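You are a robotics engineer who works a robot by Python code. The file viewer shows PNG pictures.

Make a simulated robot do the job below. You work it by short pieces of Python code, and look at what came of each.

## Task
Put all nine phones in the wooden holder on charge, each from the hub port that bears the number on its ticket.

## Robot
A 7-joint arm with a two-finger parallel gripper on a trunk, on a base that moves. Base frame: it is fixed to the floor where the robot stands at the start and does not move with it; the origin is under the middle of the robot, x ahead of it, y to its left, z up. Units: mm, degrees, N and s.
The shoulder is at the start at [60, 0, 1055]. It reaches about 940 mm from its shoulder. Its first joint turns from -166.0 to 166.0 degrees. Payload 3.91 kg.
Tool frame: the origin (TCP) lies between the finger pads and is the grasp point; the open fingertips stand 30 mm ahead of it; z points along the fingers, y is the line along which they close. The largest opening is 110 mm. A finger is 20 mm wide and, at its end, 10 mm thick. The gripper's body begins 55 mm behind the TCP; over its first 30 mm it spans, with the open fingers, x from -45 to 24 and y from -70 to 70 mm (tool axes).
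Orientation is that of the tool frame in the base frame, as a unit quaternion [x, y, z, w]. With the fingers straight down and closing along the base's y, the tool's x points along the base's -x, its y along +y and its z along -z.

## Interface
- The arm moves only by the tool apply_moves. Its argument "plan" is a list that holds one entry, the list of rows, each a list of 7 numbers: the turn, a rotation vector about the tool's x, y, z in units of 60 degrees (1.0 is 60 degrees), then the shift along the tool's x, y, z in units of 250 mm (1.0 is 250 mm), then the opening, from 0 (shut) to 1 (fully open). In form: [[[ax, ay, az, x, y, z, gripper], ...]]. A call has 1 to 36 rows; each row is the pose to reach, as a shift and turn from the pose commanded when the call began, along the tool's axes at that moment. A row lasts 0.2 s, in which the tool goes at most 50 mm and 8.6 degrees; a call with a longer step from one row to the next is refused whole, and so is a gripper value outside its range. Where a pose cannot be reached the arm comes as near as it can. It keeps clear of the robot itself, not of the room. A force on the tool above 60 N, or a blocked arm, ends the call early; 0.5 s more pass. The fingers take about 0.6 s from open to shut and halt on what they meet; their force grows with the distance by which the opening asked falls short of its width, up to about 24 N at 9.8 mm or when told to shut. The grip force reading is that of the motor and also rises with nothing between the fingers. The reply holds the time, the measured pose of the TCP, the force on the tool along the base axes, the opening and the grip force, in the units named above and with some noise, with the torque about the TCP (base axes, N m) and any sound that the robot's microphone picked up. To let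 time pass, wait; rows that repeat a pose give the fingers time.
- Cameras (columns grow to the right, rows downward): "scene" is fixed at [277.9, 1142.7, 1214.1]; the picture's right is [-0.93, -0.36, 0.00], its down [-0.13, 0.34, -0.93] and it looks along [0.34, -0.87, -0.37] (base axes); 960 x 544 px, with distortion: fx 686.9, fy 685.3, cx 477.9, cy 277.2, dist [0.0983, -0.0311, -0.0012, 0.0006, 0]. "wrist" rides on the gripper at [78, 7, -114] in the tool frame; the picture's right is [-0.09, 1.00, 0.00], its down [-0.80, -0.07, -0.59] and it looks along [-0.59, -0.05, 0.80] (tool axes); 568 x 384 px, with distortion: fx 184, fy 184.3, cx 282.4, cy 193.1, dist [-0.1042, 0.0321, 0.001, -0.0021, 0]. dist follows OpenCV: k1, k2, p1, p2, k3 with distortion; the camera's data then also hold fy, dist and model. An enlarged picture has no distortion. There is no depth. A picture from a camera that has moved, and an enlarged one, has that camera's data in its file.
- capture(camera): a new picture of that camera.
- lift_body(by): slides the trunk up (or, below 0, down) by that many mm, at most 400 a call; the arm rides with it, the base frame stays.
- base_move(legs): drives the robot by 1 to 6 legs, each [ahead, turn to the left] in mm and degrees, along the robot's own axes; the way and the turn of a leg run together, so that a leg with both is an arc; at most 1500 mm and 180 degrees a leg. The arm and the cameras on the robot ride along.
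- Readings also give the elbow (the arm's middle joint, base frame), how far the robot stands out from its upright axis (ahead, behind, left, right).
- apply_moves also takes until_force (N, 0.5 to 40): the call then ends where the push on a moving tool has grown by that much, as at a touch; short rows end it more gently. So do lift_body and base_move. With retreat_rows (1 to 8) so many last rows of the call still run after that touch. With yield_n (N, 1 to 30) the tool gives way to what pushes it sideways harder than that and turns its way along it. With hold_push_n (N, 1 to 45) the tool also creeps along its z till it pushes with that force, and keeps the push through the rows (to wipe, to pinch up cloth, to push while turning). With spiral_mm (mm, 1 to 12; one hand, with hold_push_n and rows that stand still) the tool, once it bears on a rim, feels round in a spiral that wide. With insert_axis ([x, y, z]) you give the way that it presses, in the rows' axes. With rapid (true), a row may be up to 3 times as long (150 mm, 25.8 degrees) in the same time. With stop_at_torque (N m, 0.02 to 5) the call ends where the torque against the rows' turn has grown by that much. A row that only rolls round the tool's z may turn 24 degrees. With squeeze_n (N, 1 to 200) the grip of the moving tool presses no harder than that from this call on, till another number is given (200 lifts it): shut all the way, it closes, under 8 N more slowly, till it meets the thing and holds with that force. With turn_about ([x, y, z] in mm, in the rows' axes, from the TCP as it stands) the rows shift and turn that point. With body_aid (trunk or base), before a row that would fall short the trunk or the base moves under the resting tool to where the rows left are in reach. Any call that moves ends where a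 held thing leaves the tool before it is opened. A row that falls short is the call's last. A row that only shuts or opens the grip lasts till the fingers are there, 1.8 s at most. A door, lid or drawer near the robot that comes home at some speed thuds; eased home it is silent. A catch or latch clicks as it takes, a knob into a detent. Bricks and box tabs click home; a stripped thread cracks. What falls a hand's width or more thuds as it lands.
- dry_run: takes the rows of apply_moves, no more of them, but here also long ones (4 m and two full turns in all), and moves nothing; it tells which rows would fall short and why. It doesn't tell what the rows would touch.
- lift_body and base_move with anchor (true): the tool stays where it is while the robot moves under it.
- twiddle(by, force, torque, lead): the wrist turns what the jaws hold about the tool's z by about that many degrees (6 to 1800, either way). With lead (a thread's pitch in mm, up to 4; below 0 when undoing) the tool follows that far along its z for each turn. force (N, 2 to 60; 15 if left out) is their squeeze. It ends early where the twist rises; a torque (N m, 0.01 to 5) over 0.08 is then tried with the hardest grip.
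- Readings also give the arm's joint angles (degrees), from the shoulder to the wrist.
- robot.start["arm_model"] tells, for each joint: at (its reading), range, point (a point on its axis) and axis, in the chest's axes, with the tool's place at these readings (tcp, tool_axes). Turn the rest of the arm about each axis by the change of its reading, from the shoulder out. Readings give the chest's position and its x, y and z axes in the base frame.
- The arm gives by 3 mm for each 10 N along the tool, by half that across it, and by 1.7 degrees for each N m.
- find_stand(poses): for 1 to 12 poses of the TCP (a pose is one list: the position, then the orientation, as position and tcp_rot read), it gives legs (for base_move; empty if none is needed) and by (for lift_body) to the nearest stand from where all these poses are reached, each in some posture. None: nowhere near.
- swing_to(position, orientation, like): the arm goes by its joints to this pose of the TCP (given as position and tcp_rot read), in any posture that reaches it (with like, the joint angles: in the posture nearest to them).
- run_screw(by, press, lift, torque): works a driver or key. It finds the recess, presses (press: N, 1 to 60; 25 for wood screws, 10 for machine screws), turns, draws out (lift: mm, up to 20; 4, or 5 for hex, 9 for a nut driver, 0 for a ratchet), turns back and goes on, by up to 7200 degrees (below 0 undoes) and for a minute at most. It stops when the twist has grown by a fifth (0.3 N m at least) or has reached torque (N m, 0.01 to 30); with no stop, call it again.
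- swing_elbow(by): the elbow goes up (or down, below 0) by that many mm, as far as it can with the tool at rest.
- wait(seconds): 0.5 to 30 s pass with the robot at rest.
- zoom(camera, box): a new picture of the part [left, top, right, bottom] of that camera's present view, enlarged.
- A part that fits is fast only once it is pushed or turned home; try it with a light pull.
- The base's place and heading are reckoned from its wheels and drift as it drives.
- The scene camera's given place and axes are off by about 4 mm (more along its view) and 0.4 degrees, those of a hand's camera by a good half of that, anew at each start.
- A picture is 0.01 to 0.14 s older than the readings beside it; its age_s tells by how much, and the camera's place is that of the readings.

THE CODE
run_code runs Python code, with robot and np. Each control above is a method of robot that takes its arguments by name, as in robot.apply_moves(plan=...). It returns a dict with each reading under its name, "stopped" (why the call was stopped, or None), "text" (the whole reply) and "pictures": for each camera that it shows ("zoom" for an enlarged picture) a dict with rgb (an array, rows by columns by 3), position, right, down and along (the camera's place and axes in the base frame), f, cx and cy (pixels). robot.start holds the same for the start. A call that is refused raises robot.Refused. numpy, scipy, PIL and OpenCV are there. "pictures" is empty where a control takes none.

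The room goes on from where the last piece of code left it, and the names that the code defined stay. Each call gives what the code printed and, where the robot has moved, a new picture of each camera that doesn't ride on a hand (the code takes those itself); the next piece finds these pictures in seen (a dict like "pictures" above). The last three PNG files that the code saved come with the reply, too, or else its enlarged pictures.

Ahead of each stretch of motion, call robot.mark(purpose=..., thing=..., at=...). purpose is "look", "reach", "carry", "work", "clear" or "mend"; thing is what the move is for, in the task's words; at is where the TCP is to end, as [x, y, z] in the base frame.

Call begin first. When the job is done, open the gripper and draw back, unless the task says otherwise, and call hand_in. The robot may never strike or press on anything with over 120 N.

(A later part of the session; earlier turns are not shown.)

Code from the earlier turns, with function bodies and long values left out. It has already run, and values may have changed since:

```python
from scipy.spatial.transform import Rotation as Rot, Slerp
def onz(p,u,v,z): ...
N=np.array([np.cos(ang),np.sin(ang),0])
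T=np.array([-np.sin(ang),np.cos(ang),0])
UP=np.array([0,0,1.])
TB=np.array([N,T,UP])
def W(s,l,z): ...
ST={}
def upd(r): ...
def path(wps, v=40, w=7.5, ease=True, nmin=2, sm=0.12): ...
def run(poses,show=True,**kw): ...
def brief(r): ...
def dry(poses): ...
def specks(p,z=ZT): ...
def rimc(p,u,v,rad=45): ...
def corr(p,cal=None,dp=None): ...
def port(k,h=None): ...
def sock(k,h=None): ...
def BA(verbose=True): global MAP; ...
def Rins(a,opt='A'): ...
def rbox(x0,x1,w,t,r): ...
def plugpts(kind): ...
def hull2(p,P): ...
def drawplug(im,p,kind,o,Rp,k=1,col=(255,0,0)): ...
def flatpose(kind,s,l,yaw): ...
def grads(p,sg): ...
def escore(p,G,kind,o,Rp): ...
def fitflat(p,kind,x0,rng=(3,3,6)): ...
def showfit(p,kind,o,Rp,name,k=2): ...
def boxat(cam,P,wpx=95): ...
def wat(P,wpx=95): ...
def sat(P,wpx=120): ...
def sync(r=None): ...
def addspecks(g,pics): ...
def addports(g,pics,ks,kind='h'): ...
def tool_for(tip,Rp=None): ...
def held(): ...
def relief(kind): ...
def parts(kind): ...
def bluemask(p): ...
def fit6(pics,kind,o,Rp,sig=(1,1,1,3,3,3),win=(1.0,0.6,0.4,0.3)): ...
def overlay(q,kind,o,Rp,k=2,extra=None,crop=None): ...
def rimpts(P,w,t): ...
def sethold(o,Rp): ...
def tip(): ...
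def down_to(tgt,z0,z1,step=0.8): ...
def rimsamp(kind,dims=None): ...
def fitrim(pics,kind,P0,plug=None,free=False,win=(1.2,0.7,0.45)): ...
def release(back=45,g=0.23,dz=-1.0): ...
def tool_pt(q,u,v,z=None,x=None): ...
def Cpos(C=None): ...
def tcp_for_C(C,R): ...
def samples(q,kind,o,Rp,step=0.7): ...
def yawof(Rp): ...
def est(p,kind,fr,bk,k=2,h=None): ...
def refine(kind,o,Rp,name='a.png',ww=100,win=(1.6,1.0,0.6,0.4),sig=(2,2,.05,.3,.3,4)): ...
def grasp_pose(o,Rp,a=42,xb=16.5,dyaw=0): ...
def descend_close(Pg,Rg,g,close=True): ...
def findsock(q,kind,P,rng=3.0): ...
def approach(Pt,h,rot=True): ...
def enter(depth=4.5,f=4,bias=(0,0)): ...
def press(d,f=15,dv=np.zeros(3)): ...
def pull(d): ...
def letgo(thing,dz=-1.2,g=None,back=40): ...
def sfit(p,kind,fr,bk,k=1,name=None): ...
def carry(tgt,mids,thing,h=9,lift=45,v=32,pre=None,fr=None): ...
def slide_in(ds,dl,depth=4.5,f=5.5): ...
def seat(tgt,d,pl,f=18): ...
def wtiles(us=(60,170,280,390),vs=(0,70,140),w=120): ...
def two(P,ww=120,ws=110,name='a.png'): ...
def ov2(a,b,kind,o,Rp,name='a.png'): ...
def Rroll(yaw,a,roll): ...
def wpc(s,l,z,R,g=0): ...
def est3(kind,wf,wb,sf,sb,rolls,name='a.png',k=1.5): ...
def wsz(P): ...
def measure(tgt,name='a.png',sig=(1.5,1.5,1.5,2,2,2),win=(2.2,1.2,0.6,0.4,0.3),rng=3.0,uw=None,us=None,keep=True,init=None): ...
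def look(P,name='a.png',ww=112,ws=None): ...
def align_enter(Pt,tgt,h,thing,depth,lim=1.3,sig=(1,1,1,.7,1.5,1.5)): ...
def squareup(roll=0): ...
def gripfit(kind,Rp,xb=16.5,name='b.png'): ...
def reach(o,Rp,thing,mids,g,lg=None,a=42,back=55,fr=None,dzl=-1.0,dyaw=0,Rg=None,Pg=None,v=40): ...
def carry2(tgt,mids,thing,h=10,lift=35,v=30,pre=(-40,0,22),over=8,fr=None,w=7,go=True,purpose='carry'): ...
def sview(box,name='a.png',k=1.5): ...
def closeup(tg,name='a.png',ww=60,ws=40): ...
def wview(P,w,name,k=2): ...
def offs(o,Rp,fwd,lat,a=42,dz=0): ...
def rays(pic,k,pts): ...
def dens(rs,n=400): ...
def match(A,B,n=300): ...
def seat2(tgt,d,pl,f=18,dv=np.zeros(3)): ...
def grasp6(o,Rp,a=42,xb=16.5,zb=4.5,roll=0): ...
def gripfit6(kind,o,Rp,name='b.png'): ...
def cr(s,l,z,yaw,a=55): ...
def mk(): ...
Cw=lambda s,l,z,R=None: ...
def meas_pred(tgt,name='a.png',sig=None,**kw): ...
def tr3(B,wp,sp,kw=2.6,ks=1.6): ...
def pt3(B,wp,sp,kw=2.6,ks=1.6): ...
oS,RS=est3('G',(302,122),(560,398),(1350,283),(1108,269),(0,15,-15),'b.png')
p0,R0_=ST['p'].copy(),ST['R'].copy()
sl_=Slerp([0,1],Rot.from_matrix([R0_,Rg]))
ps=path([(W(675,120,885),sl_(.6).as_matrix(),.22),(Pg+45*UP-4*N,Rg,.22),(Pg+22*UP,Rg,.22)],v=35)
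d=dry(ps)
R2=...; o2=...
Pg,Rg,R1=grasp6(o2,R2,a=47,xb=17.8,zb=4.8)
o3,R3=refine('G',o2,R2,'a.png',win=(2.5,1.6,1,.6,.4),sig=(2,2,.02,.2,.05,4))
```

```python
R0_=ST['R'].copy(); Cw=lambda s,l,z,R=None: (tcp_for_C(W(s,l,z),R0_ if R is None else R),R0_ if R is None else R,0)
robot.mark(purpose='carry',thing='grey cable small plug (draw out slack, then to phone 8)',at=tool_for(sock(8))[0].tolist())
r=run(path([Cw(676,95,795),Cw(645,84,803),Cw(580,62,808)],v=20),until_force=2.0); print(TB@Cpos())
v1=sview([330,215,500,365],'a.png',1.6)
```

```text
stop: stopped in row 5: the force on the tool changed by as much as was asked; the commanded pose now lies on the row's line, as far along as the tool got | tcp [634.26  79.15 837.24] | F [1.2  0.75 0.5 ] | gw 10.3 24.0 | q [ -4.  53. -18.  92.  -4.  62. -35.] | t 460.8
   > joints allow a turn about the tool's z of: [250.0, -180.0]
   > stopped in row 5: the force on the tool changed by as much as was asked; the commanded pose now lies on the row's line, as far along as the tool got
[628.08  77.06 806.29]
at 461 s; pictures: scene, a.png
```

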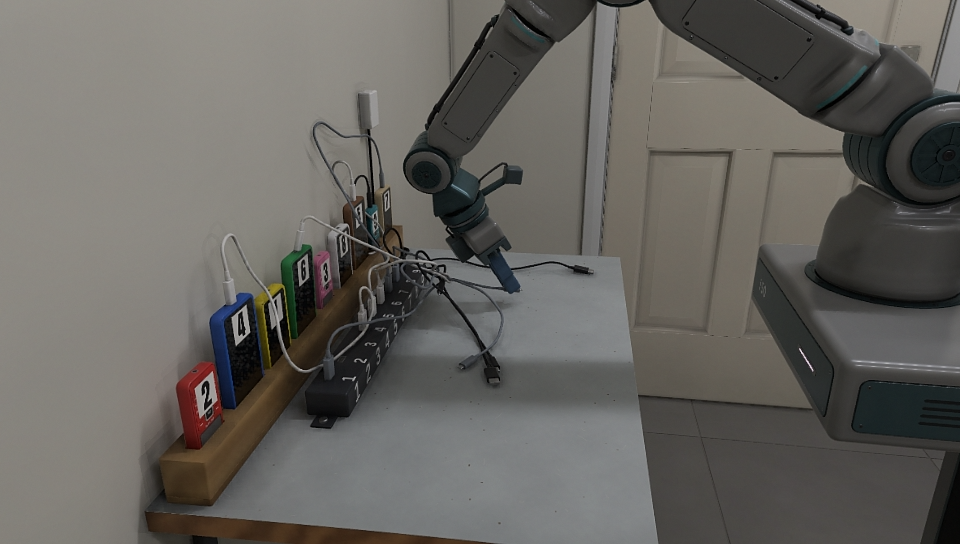

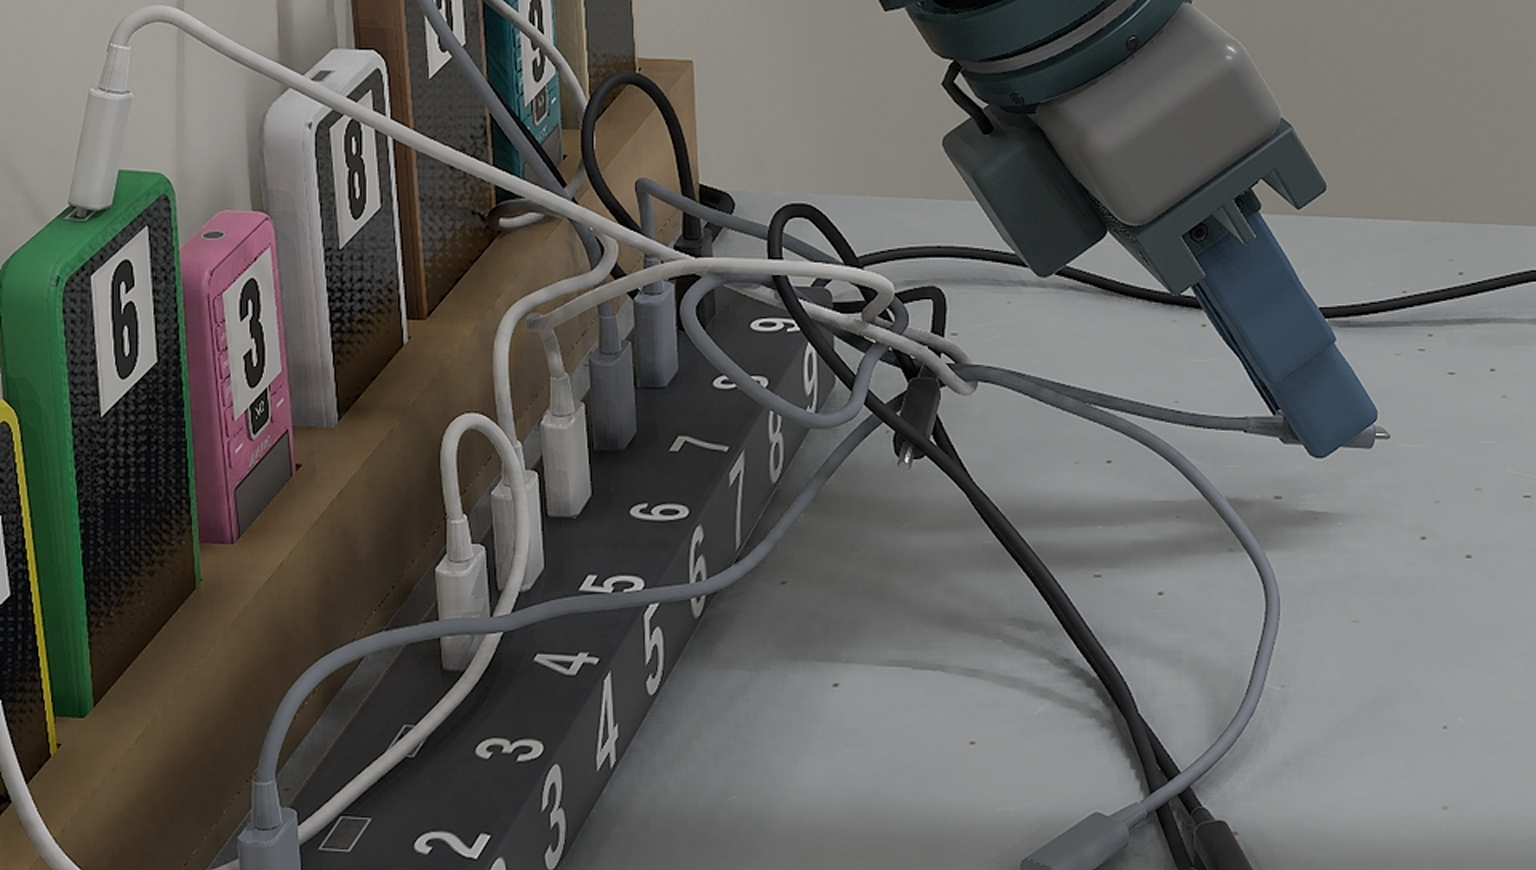

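```python
v1=sview([395,245,475,310],'a.png',1.6)
v2=sview([280,205,330,260],'b.png',1.0)
```

```text
at 461 s; pictures: a.png, b.png
```

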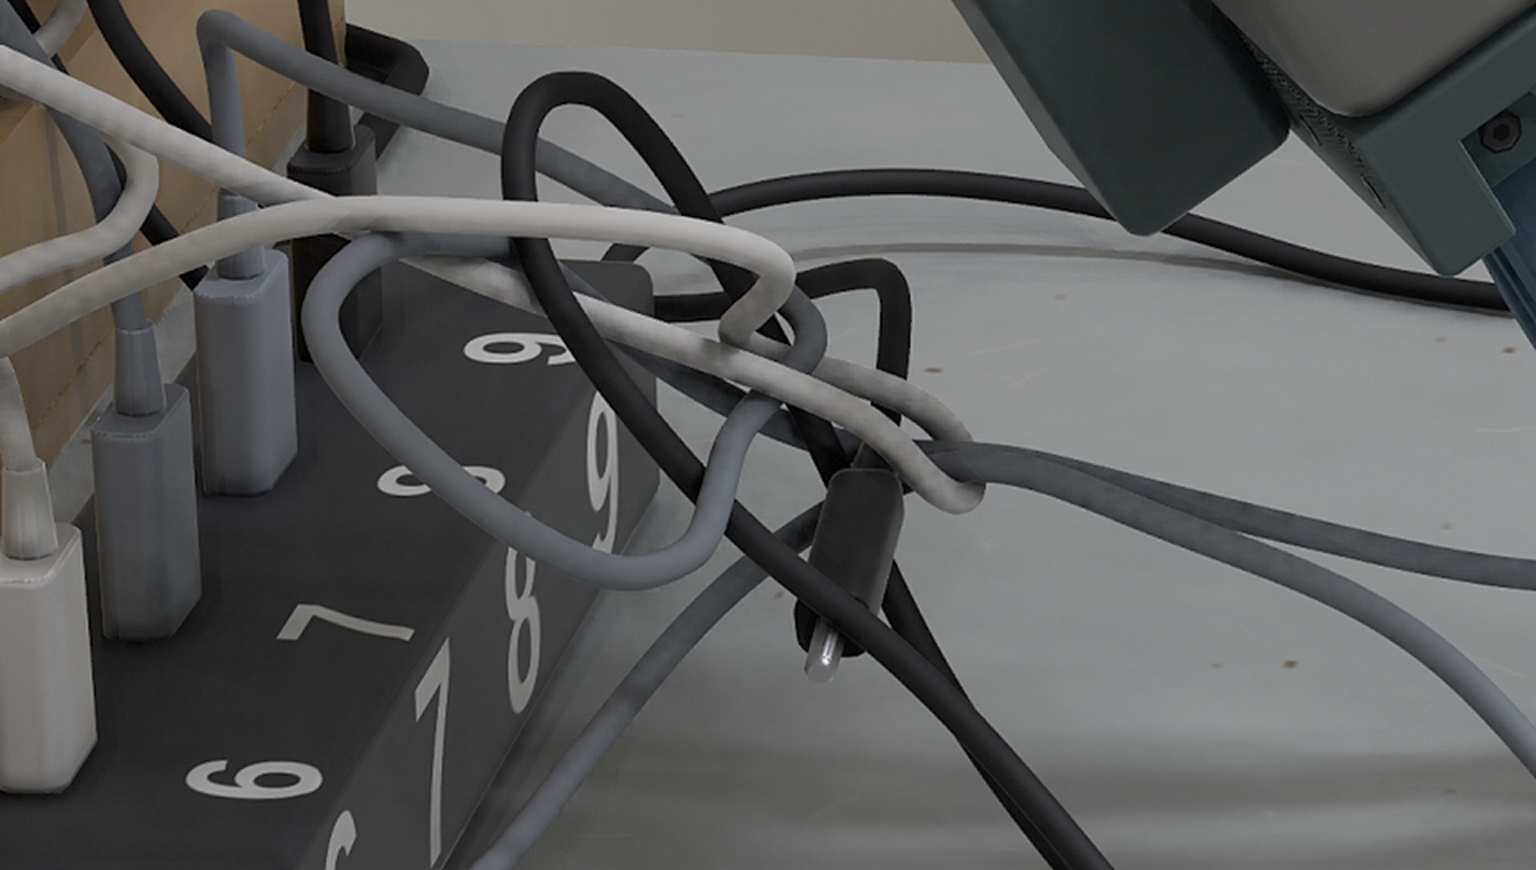

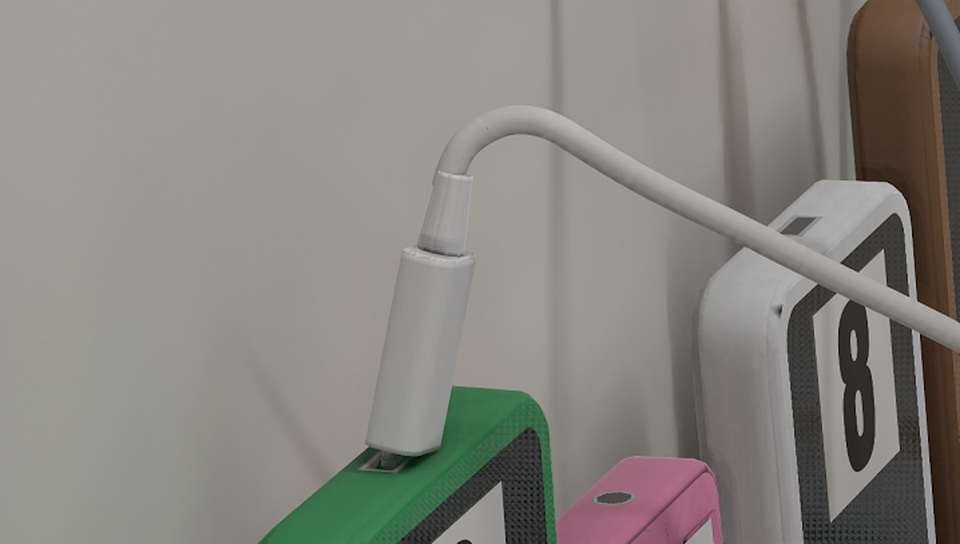

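```python
r=robot.wait(seconds=1.0); print(r['text'][:420]); 
import re
def mf(r):
    m=re.search(r'mean force: \[(.*?)\]',r['text']); return TB@np.array(eval(m.group(1)))
print(mf(r))
```

```text
time_s: 462.2
position: [599.2, 221.0, 835.6]
tcp_rot: [-0.333, 0.906, -0.086, -0.245]
contact_force: [1.1, 1.4, 0.5]
mean force: [1.22, 0.78, 0.49]
wrist_torque: [0.03, -0.01, 0.01]
grip_width: 10.3
gripper_force: 24.1
joint angles: [-4.3, 52.6, -17.8, 91.5, -3.9, 62.1, -34.8]
elbow: [428.9, 321.9, 1259.1]
trunk travel left (down, up): [-504.0, 106.0]
robot x, y, heading: [63.7, 225.1, 12.8]
stands out: [671.0, 259.
[1.37 0.48 0.49]
at 462 s; pictures: scene
```

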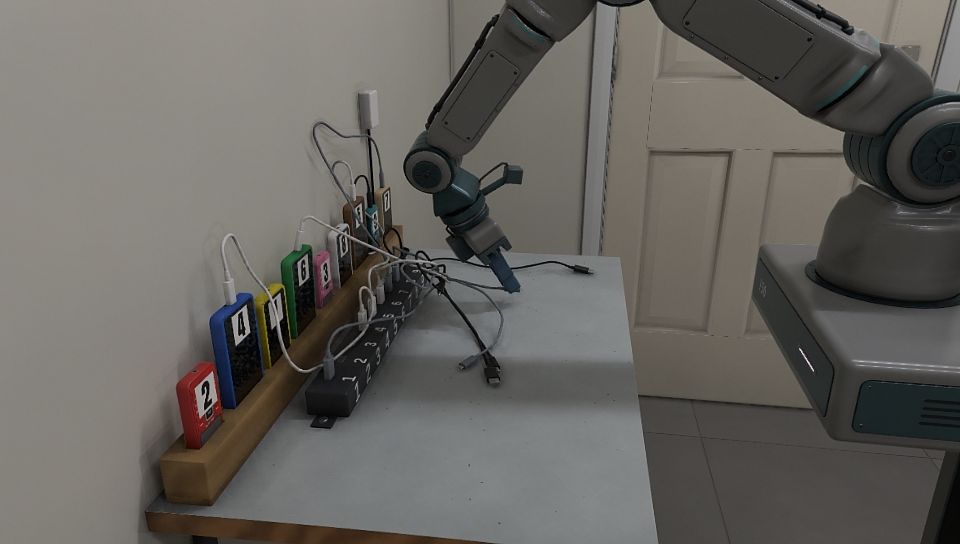

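```python
robot.mark(purpose='carry',thing='grey cable small plug (set down until the barrel plug is drawn out)',at=Cw(641,82,783.5)[0].tolist())
r=run(path([Cw(638,81,802),Cw(642,82,790),Cw(642,82,784.5)],v=9)); print(TB@Cpos())
p0,R0_=ST['p'].copy(),ST['R'].copy()
def Rdir(yaw,a,cam='up'):
    # fingers point along table yaw, a degrees below level; camera on the upper or under side
    z=np.cos(np.radians(a))*(np.cos(np.radians(yaw))*N+np.sin(np.radians(yaw))*T)-np.sin(np.radians(a))*UP
    x=UP-(UP@z)*z; x/=np.linalg.norm(x); x=x if cam=='up' else -x
    return np.array([x,np.cross(z,x),z]).T
print(np.round(Rdir(-153,59.5)-R0_,2))
v1=sview([395,245,475,310],'a.png',1.6)
```

```text
stop: None | tcp [646.65  83.8  813.33] | F [1.36 0.09 1.7 ] | gw 10.3 24.6 | q [ -4.  56. -17.  88.  -3.  62. -34.] | t 463.5
   > joints allow a turn about the tool's z of: [250.0, -170.0]
[640.44  81.77 782.37]
[[-0.    0.   -0.  ]
 [ 0.01  0.   -0.01]
 [ 0.   -0.01  0.  ]]
at 463 s; pictures: scene, a.png
```

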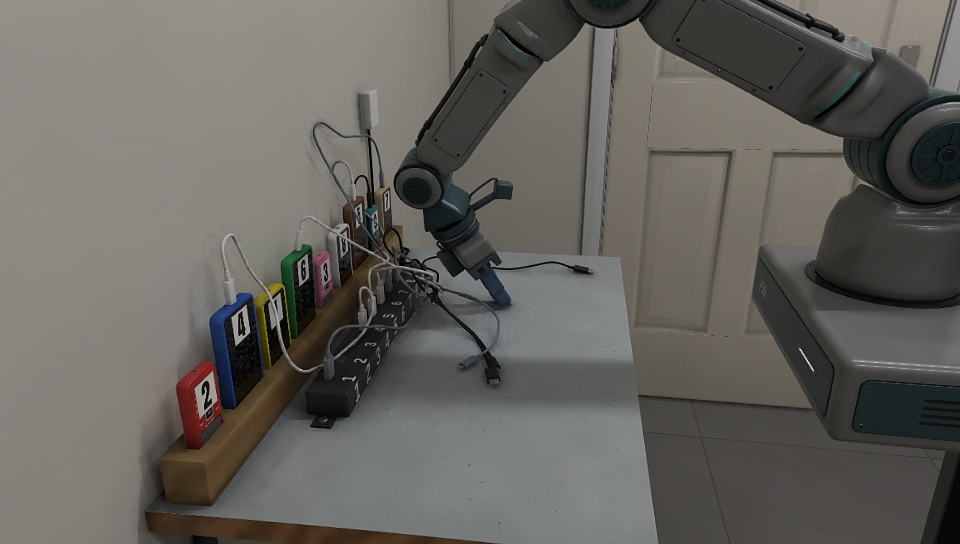

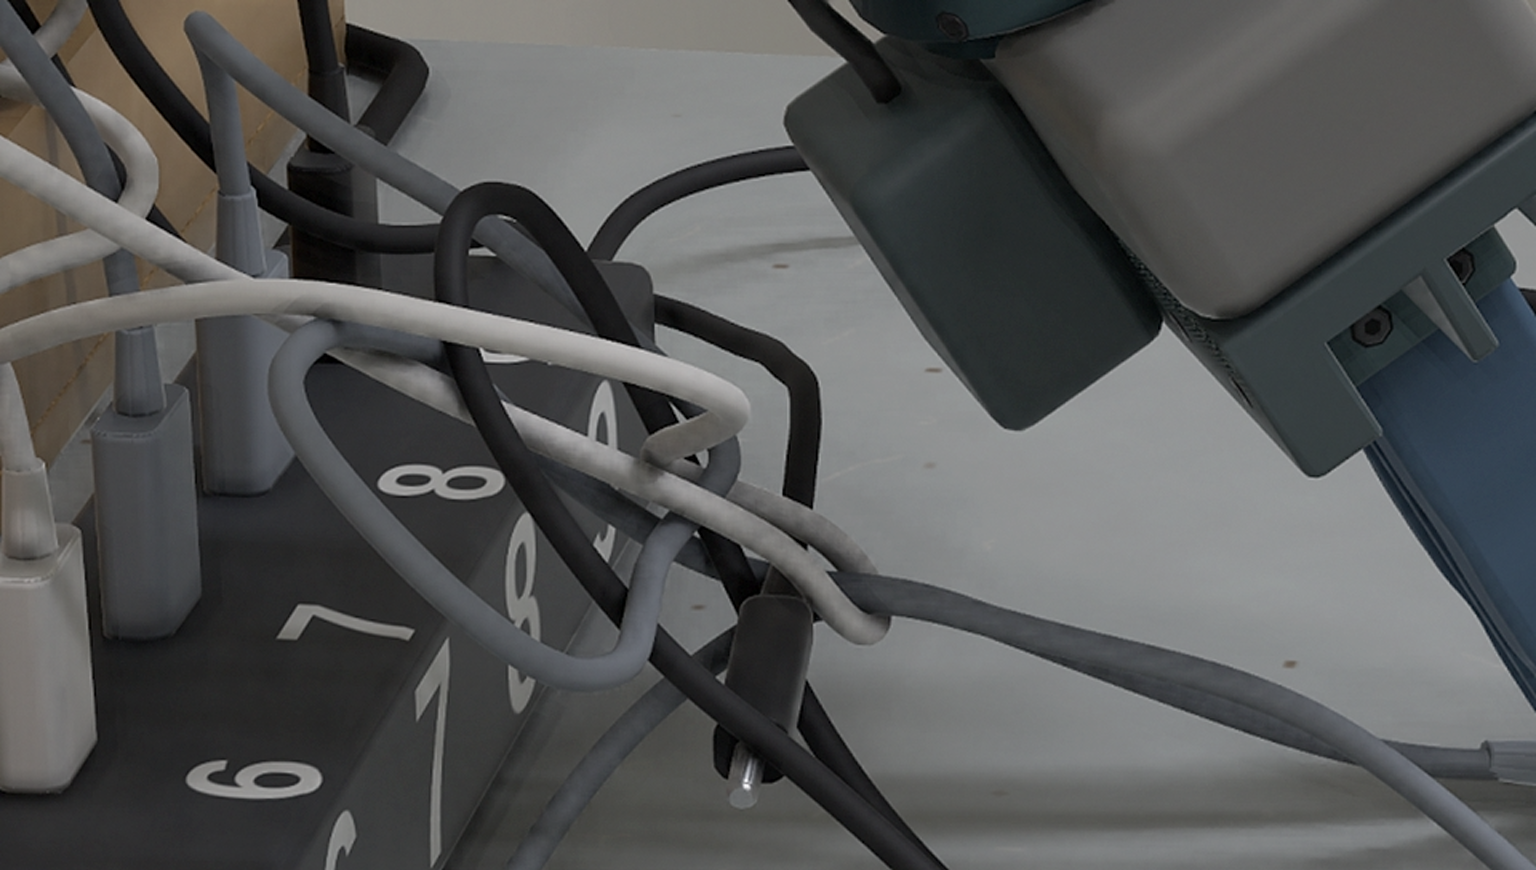

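```python
p0,R0_=ST['p'].copy(),ST['R'].copy(); Rb=Rdir(-65,62); Pb=tcp_for_C(W(712,196,848),Rb); sl_=Slerp([0,1],Rot.from_matrix([R0_,Rb]))
g0=19/110
def mk(): return path([(p0+35*UP-6*N,R0_,g0),(W(660,140,880),sl_(.55).as_matrix(),.17),(Pb,Rb,.17)],v=35)
d=dry(mk())
if d['text'].startswith('every'):
    letgo('grey cable small plug',dz=0.5,back=30)
    robot.mark(purpose='reach',thing='black cable barrel plug (for phone 2)',at=W(725,165,840).tolist())
    r=run(mk())
    w1=wview(W(735,150,812),130,'b.png',2.6)
    v1=sview([385,255,465,325],'a.png',1.6)
```

```text
every row is in reach
stop: None | tcp [712.15 201.58 880.54] | F [-1.03  0.86  0.2 ] | gw 18.8 0.2 | q [-16.  41.  -8. 104. -40.  35. -72.] | t 467.8
   > joints allow a turn about the tool's z of: [330.0, -120.0]
at 468 s; pictures: scene, b.png, a.png
```

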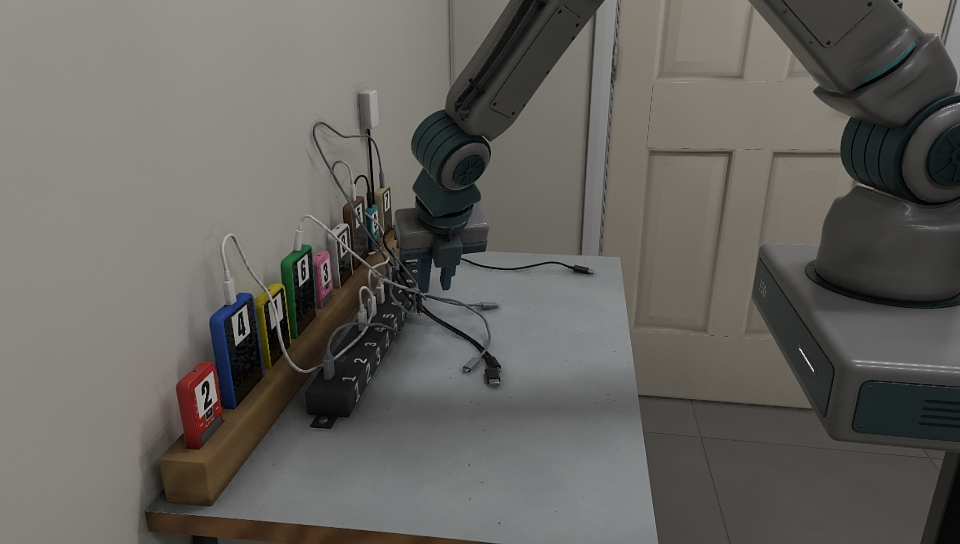

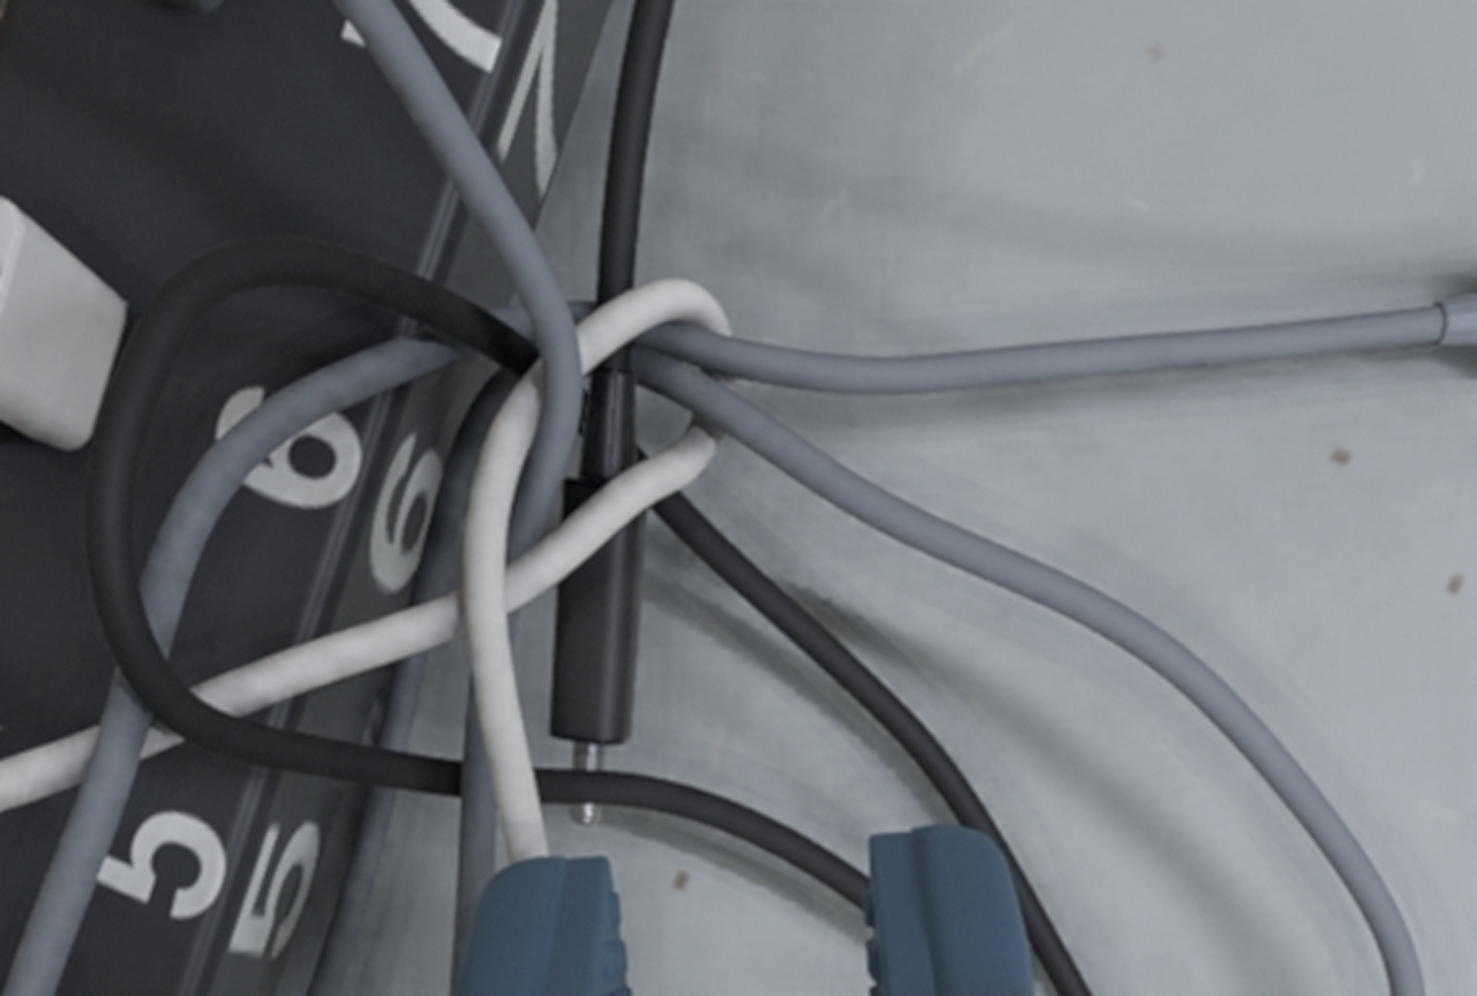

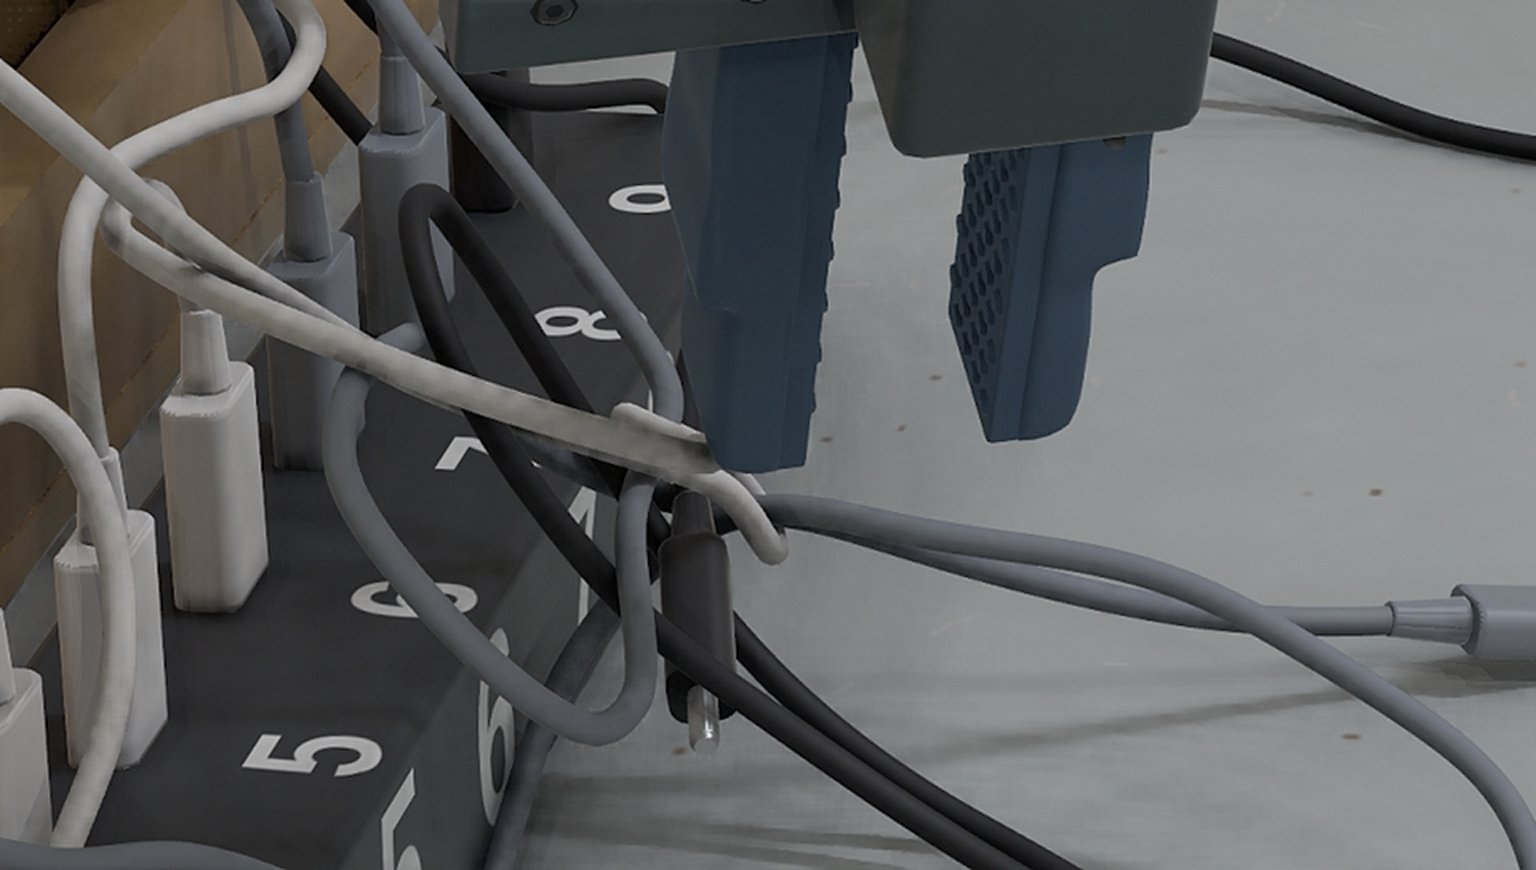

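```python
B3_=dict(w=w1,s=v1)
print('tip',pt3(B3_,(585,815),(705,742)),'front',pt3(B3_,(590,735),(700,700)),'rear',pt3(B3_,(603,490),(695,560)),'relief end',pt3(B3_,(610,372),(692,500)))
print('G3a',tr3(B3_,[(400,70),(470,170),(535,280),(555,380),(535,500),(500,590),(485,700),(478,850)],[(520,175),(600,285),(655,360),(665,410),(637,490),(632,570),(640,650),(635,700)]))
print('W1a',tr3(B3_,[(720,325),(680,297),(620,320),(550,370),(500,450),(485,560),(495,690),(525,850)],[(775,520),(745,480),(690,450),(640,420),(625,412),(660,425),(700,445),(715,462)]))
print('W1s',tr3(B3_,[(710,430),(670,470),(590,525),(510,590),(400,632),(250,685),(100,750),(10,785)],[(775,555),(755,520),(720,485),(640,455),(540,418),(430,380),(330,325),(270,290)]))
print('B1a',tr3(B3_,[(190,720),(300,755),(420,772),(560,787),(680,797),(780,838),(860,888)],[(450,370),(500,460),(580,560),(660,635),(750,705),(840,770),(920,825)]))
print('B1s',tr3(B3_,[(670,505),(780,610),(900,730),(980,830)],[(740,625),(800,690),(900,765),(1000,830)]))
print('G2a',tr3(B3_,[(480,410),(440,520),(410,650),(385,760),(345,930)],[(615,610),(575,665),(535,730),(515,800),(497,865)]))
print(TB@Cpos())
```

```text
tip (array([740. , 182.5, 806.7]), 0.3) front (array([742.1, 174.7, 808.3]), 0.2) rear (array([747.6, 152.5, 815.8]), 0.6) relief end (array([750.1, 142.6, 819.1]), 0.7)
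G3a ([[766, 135, 855], [761, 138, 844], [752, 148, 837], [751, 161, 831], [749, 175, 834], [746, 187, 829]], 90, array([0.1, 1.9, 4.2]))
W1a ([[743, 134, 813], [750, 139, 824], [754, 150, 832], [752, 164, 839], [746, 176, 843], [739, 188, 845]], 76, array([0. , 0.5, 2.9]))
W1s ([[740, 143, 813], [743, 153, 825], [748, 164, 833], [756, 174, 841], [765, 183, 848], [773, 193, 857]], 83, array([0.1, 0.9, 8.1]))
B1a ([[767, 187, 853], [760, 187, 840], [752, 184, 828], [742, 181, 817], [732, 177, 806], [719, 177, 798]], 85, array([0.1, 0.2, 5.6]))
B1s ([[742, 150, 806], [731, 154, 797], [719, 158, 791], [706, 164, 790]], 52, array([0. , 4.4, 8.7]))
G2a ([[764, 148, 807], [768, 146, 793], [771, 154, 782], [769, 168, 783], [766, 182, 789], [763, 195, 796]], 85, array([1. , 3.2, 5.6]))
[713.52 196.47 849.35]
at 468 s; pictures: none, as the robot has not moved
```

```python
Rb=Rdir(-63,62); g=0.145
Cb=lambda s,l,z,R=None,gg=None: (tcp_for_C(W(s,l,z),Rb if R is None else R),Rb if R is None else R,g if gg is None else gg)
r=run(path([Cb(704,204,832),Cb(706,209,806),Cb(718,209,800),Cb(730,206,799)],v=12),until_force=3); print(TB@Cpos())
w1=wview(W(738,172,810),130,'b.png',2.6)
v1=sview([385,265,465,335],'a.png',1.6)
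```

```text
stop: None | tcp [728.04 210.67 828.73] | F [-0.28  0.58  0.3 ] | gw 15.6 0.1 | q [-18.  48. -10. 100. -41.  30. -70.] | t 471.1
   > joints allow a turn about the tool's z of: [320.0, -120.0]
[729.7  205.57 797.55]
at 471 s; pictures: scene, b.png, a.png
```

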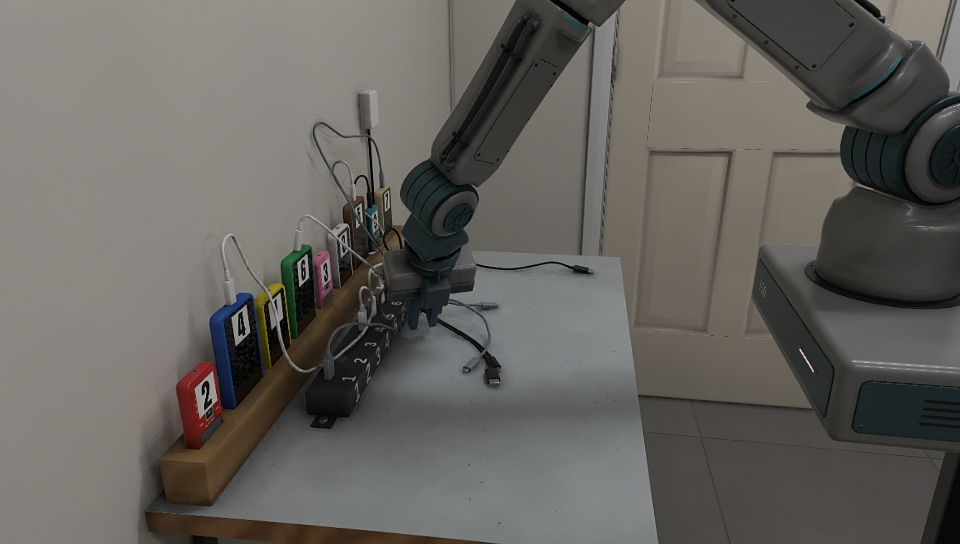

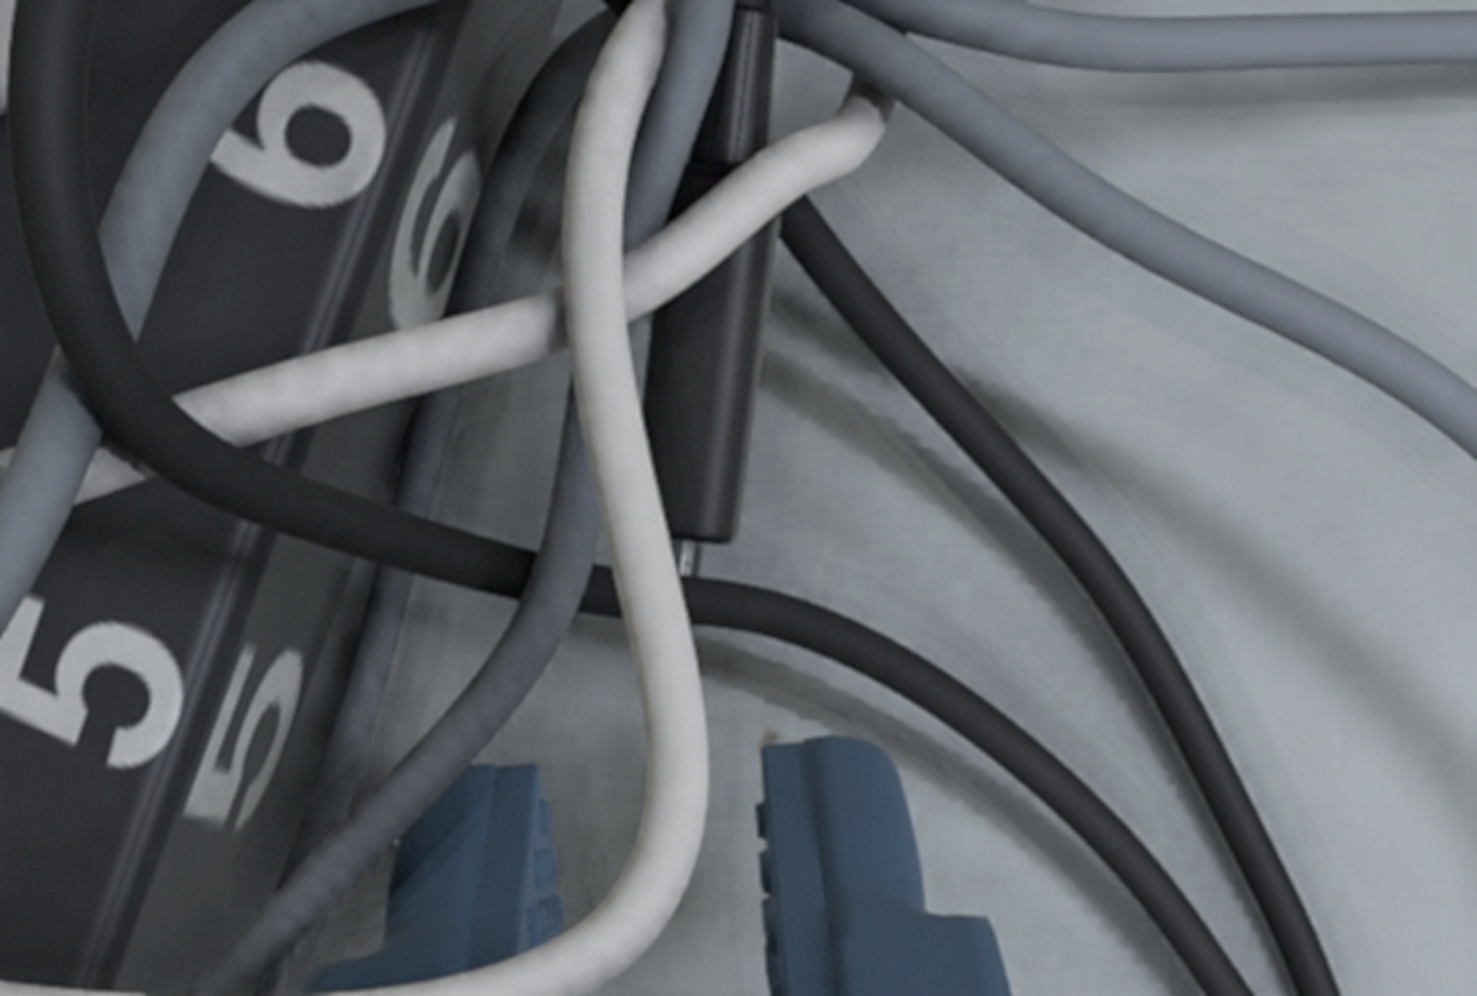

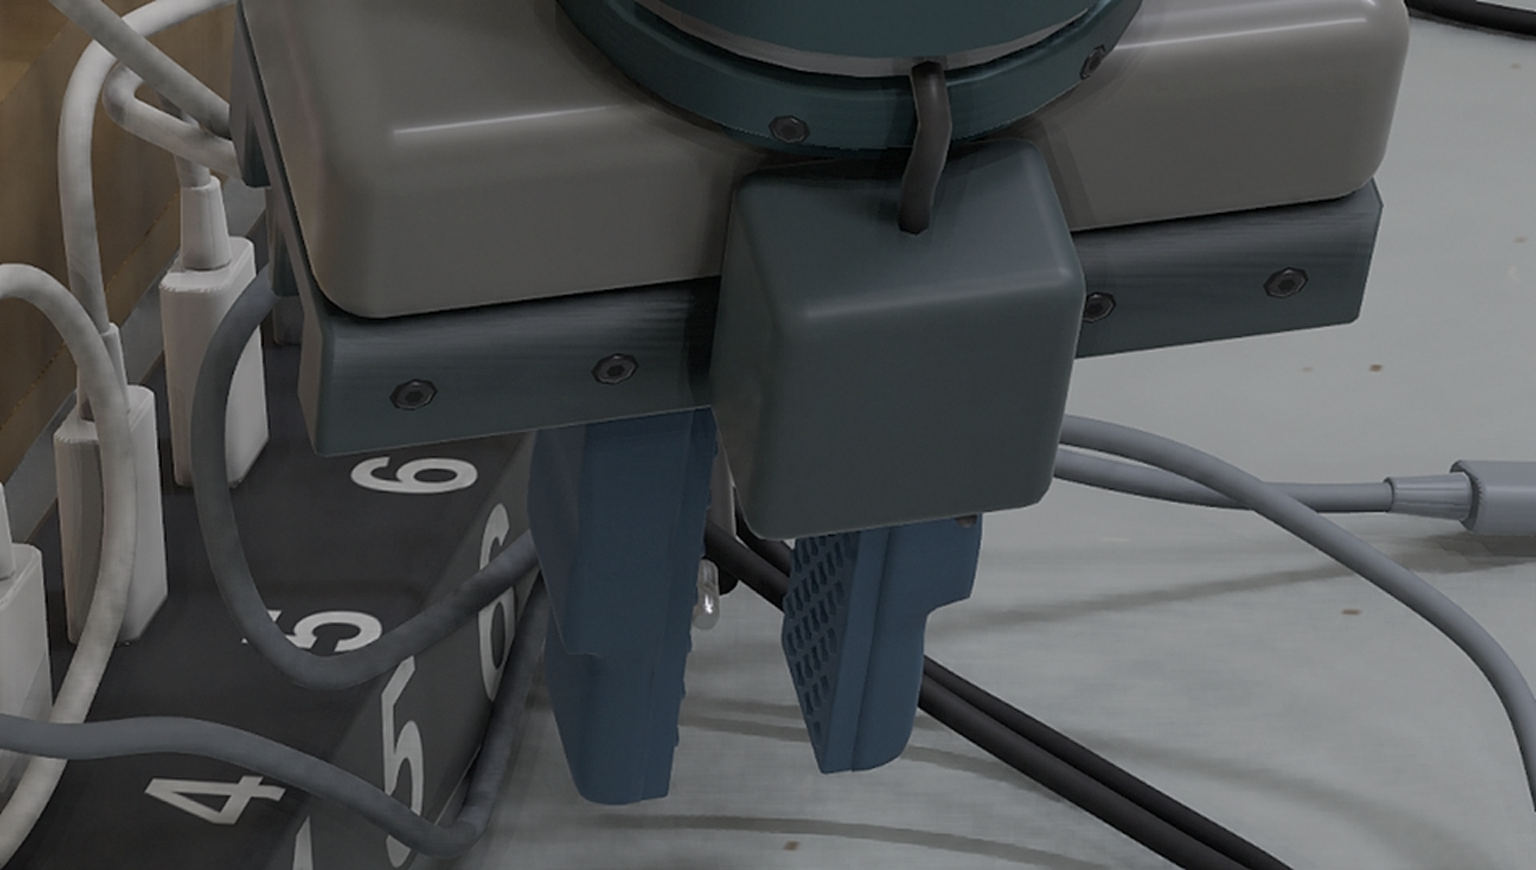

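```python
B4_=dict(w=w1,s=v1); print(pt3(B4_,(683,612),(705,615)))
q=corr(w1); print(TB@onz(q,695/2.6,535/2.6,808.5),TB@onz(q,727/2.6,175/2.6,816))
r=run(path([Cb(734,193,798.5),Cb(738.3,181,798.5)],v=7),until_force=3); print(TB@Cpos())
w1=wview(W(742,166,810),130,'b.png',2.6)
v1=sview([385,265,465,335],'a.png',1.6)
```

```text
(array([739.8, 179.5, 805.6]), 1.4)
[740.15 174.03 808.5 ] [746.78 151.19 816.  ]
stop: None | tcp [736.6  186.2  829.54] | F [-1.03  0.44  0.5 ] | gw 15.7 0.1 | q [-15.  48. -10. 100. -41.  29. -73.] | t 472.8
   > joints allow a turn about the tool's z of: [330.0, -120.0]
[738.35 181.14 798.36]
at 473 s; pictures: scene, b.png, a.png
```

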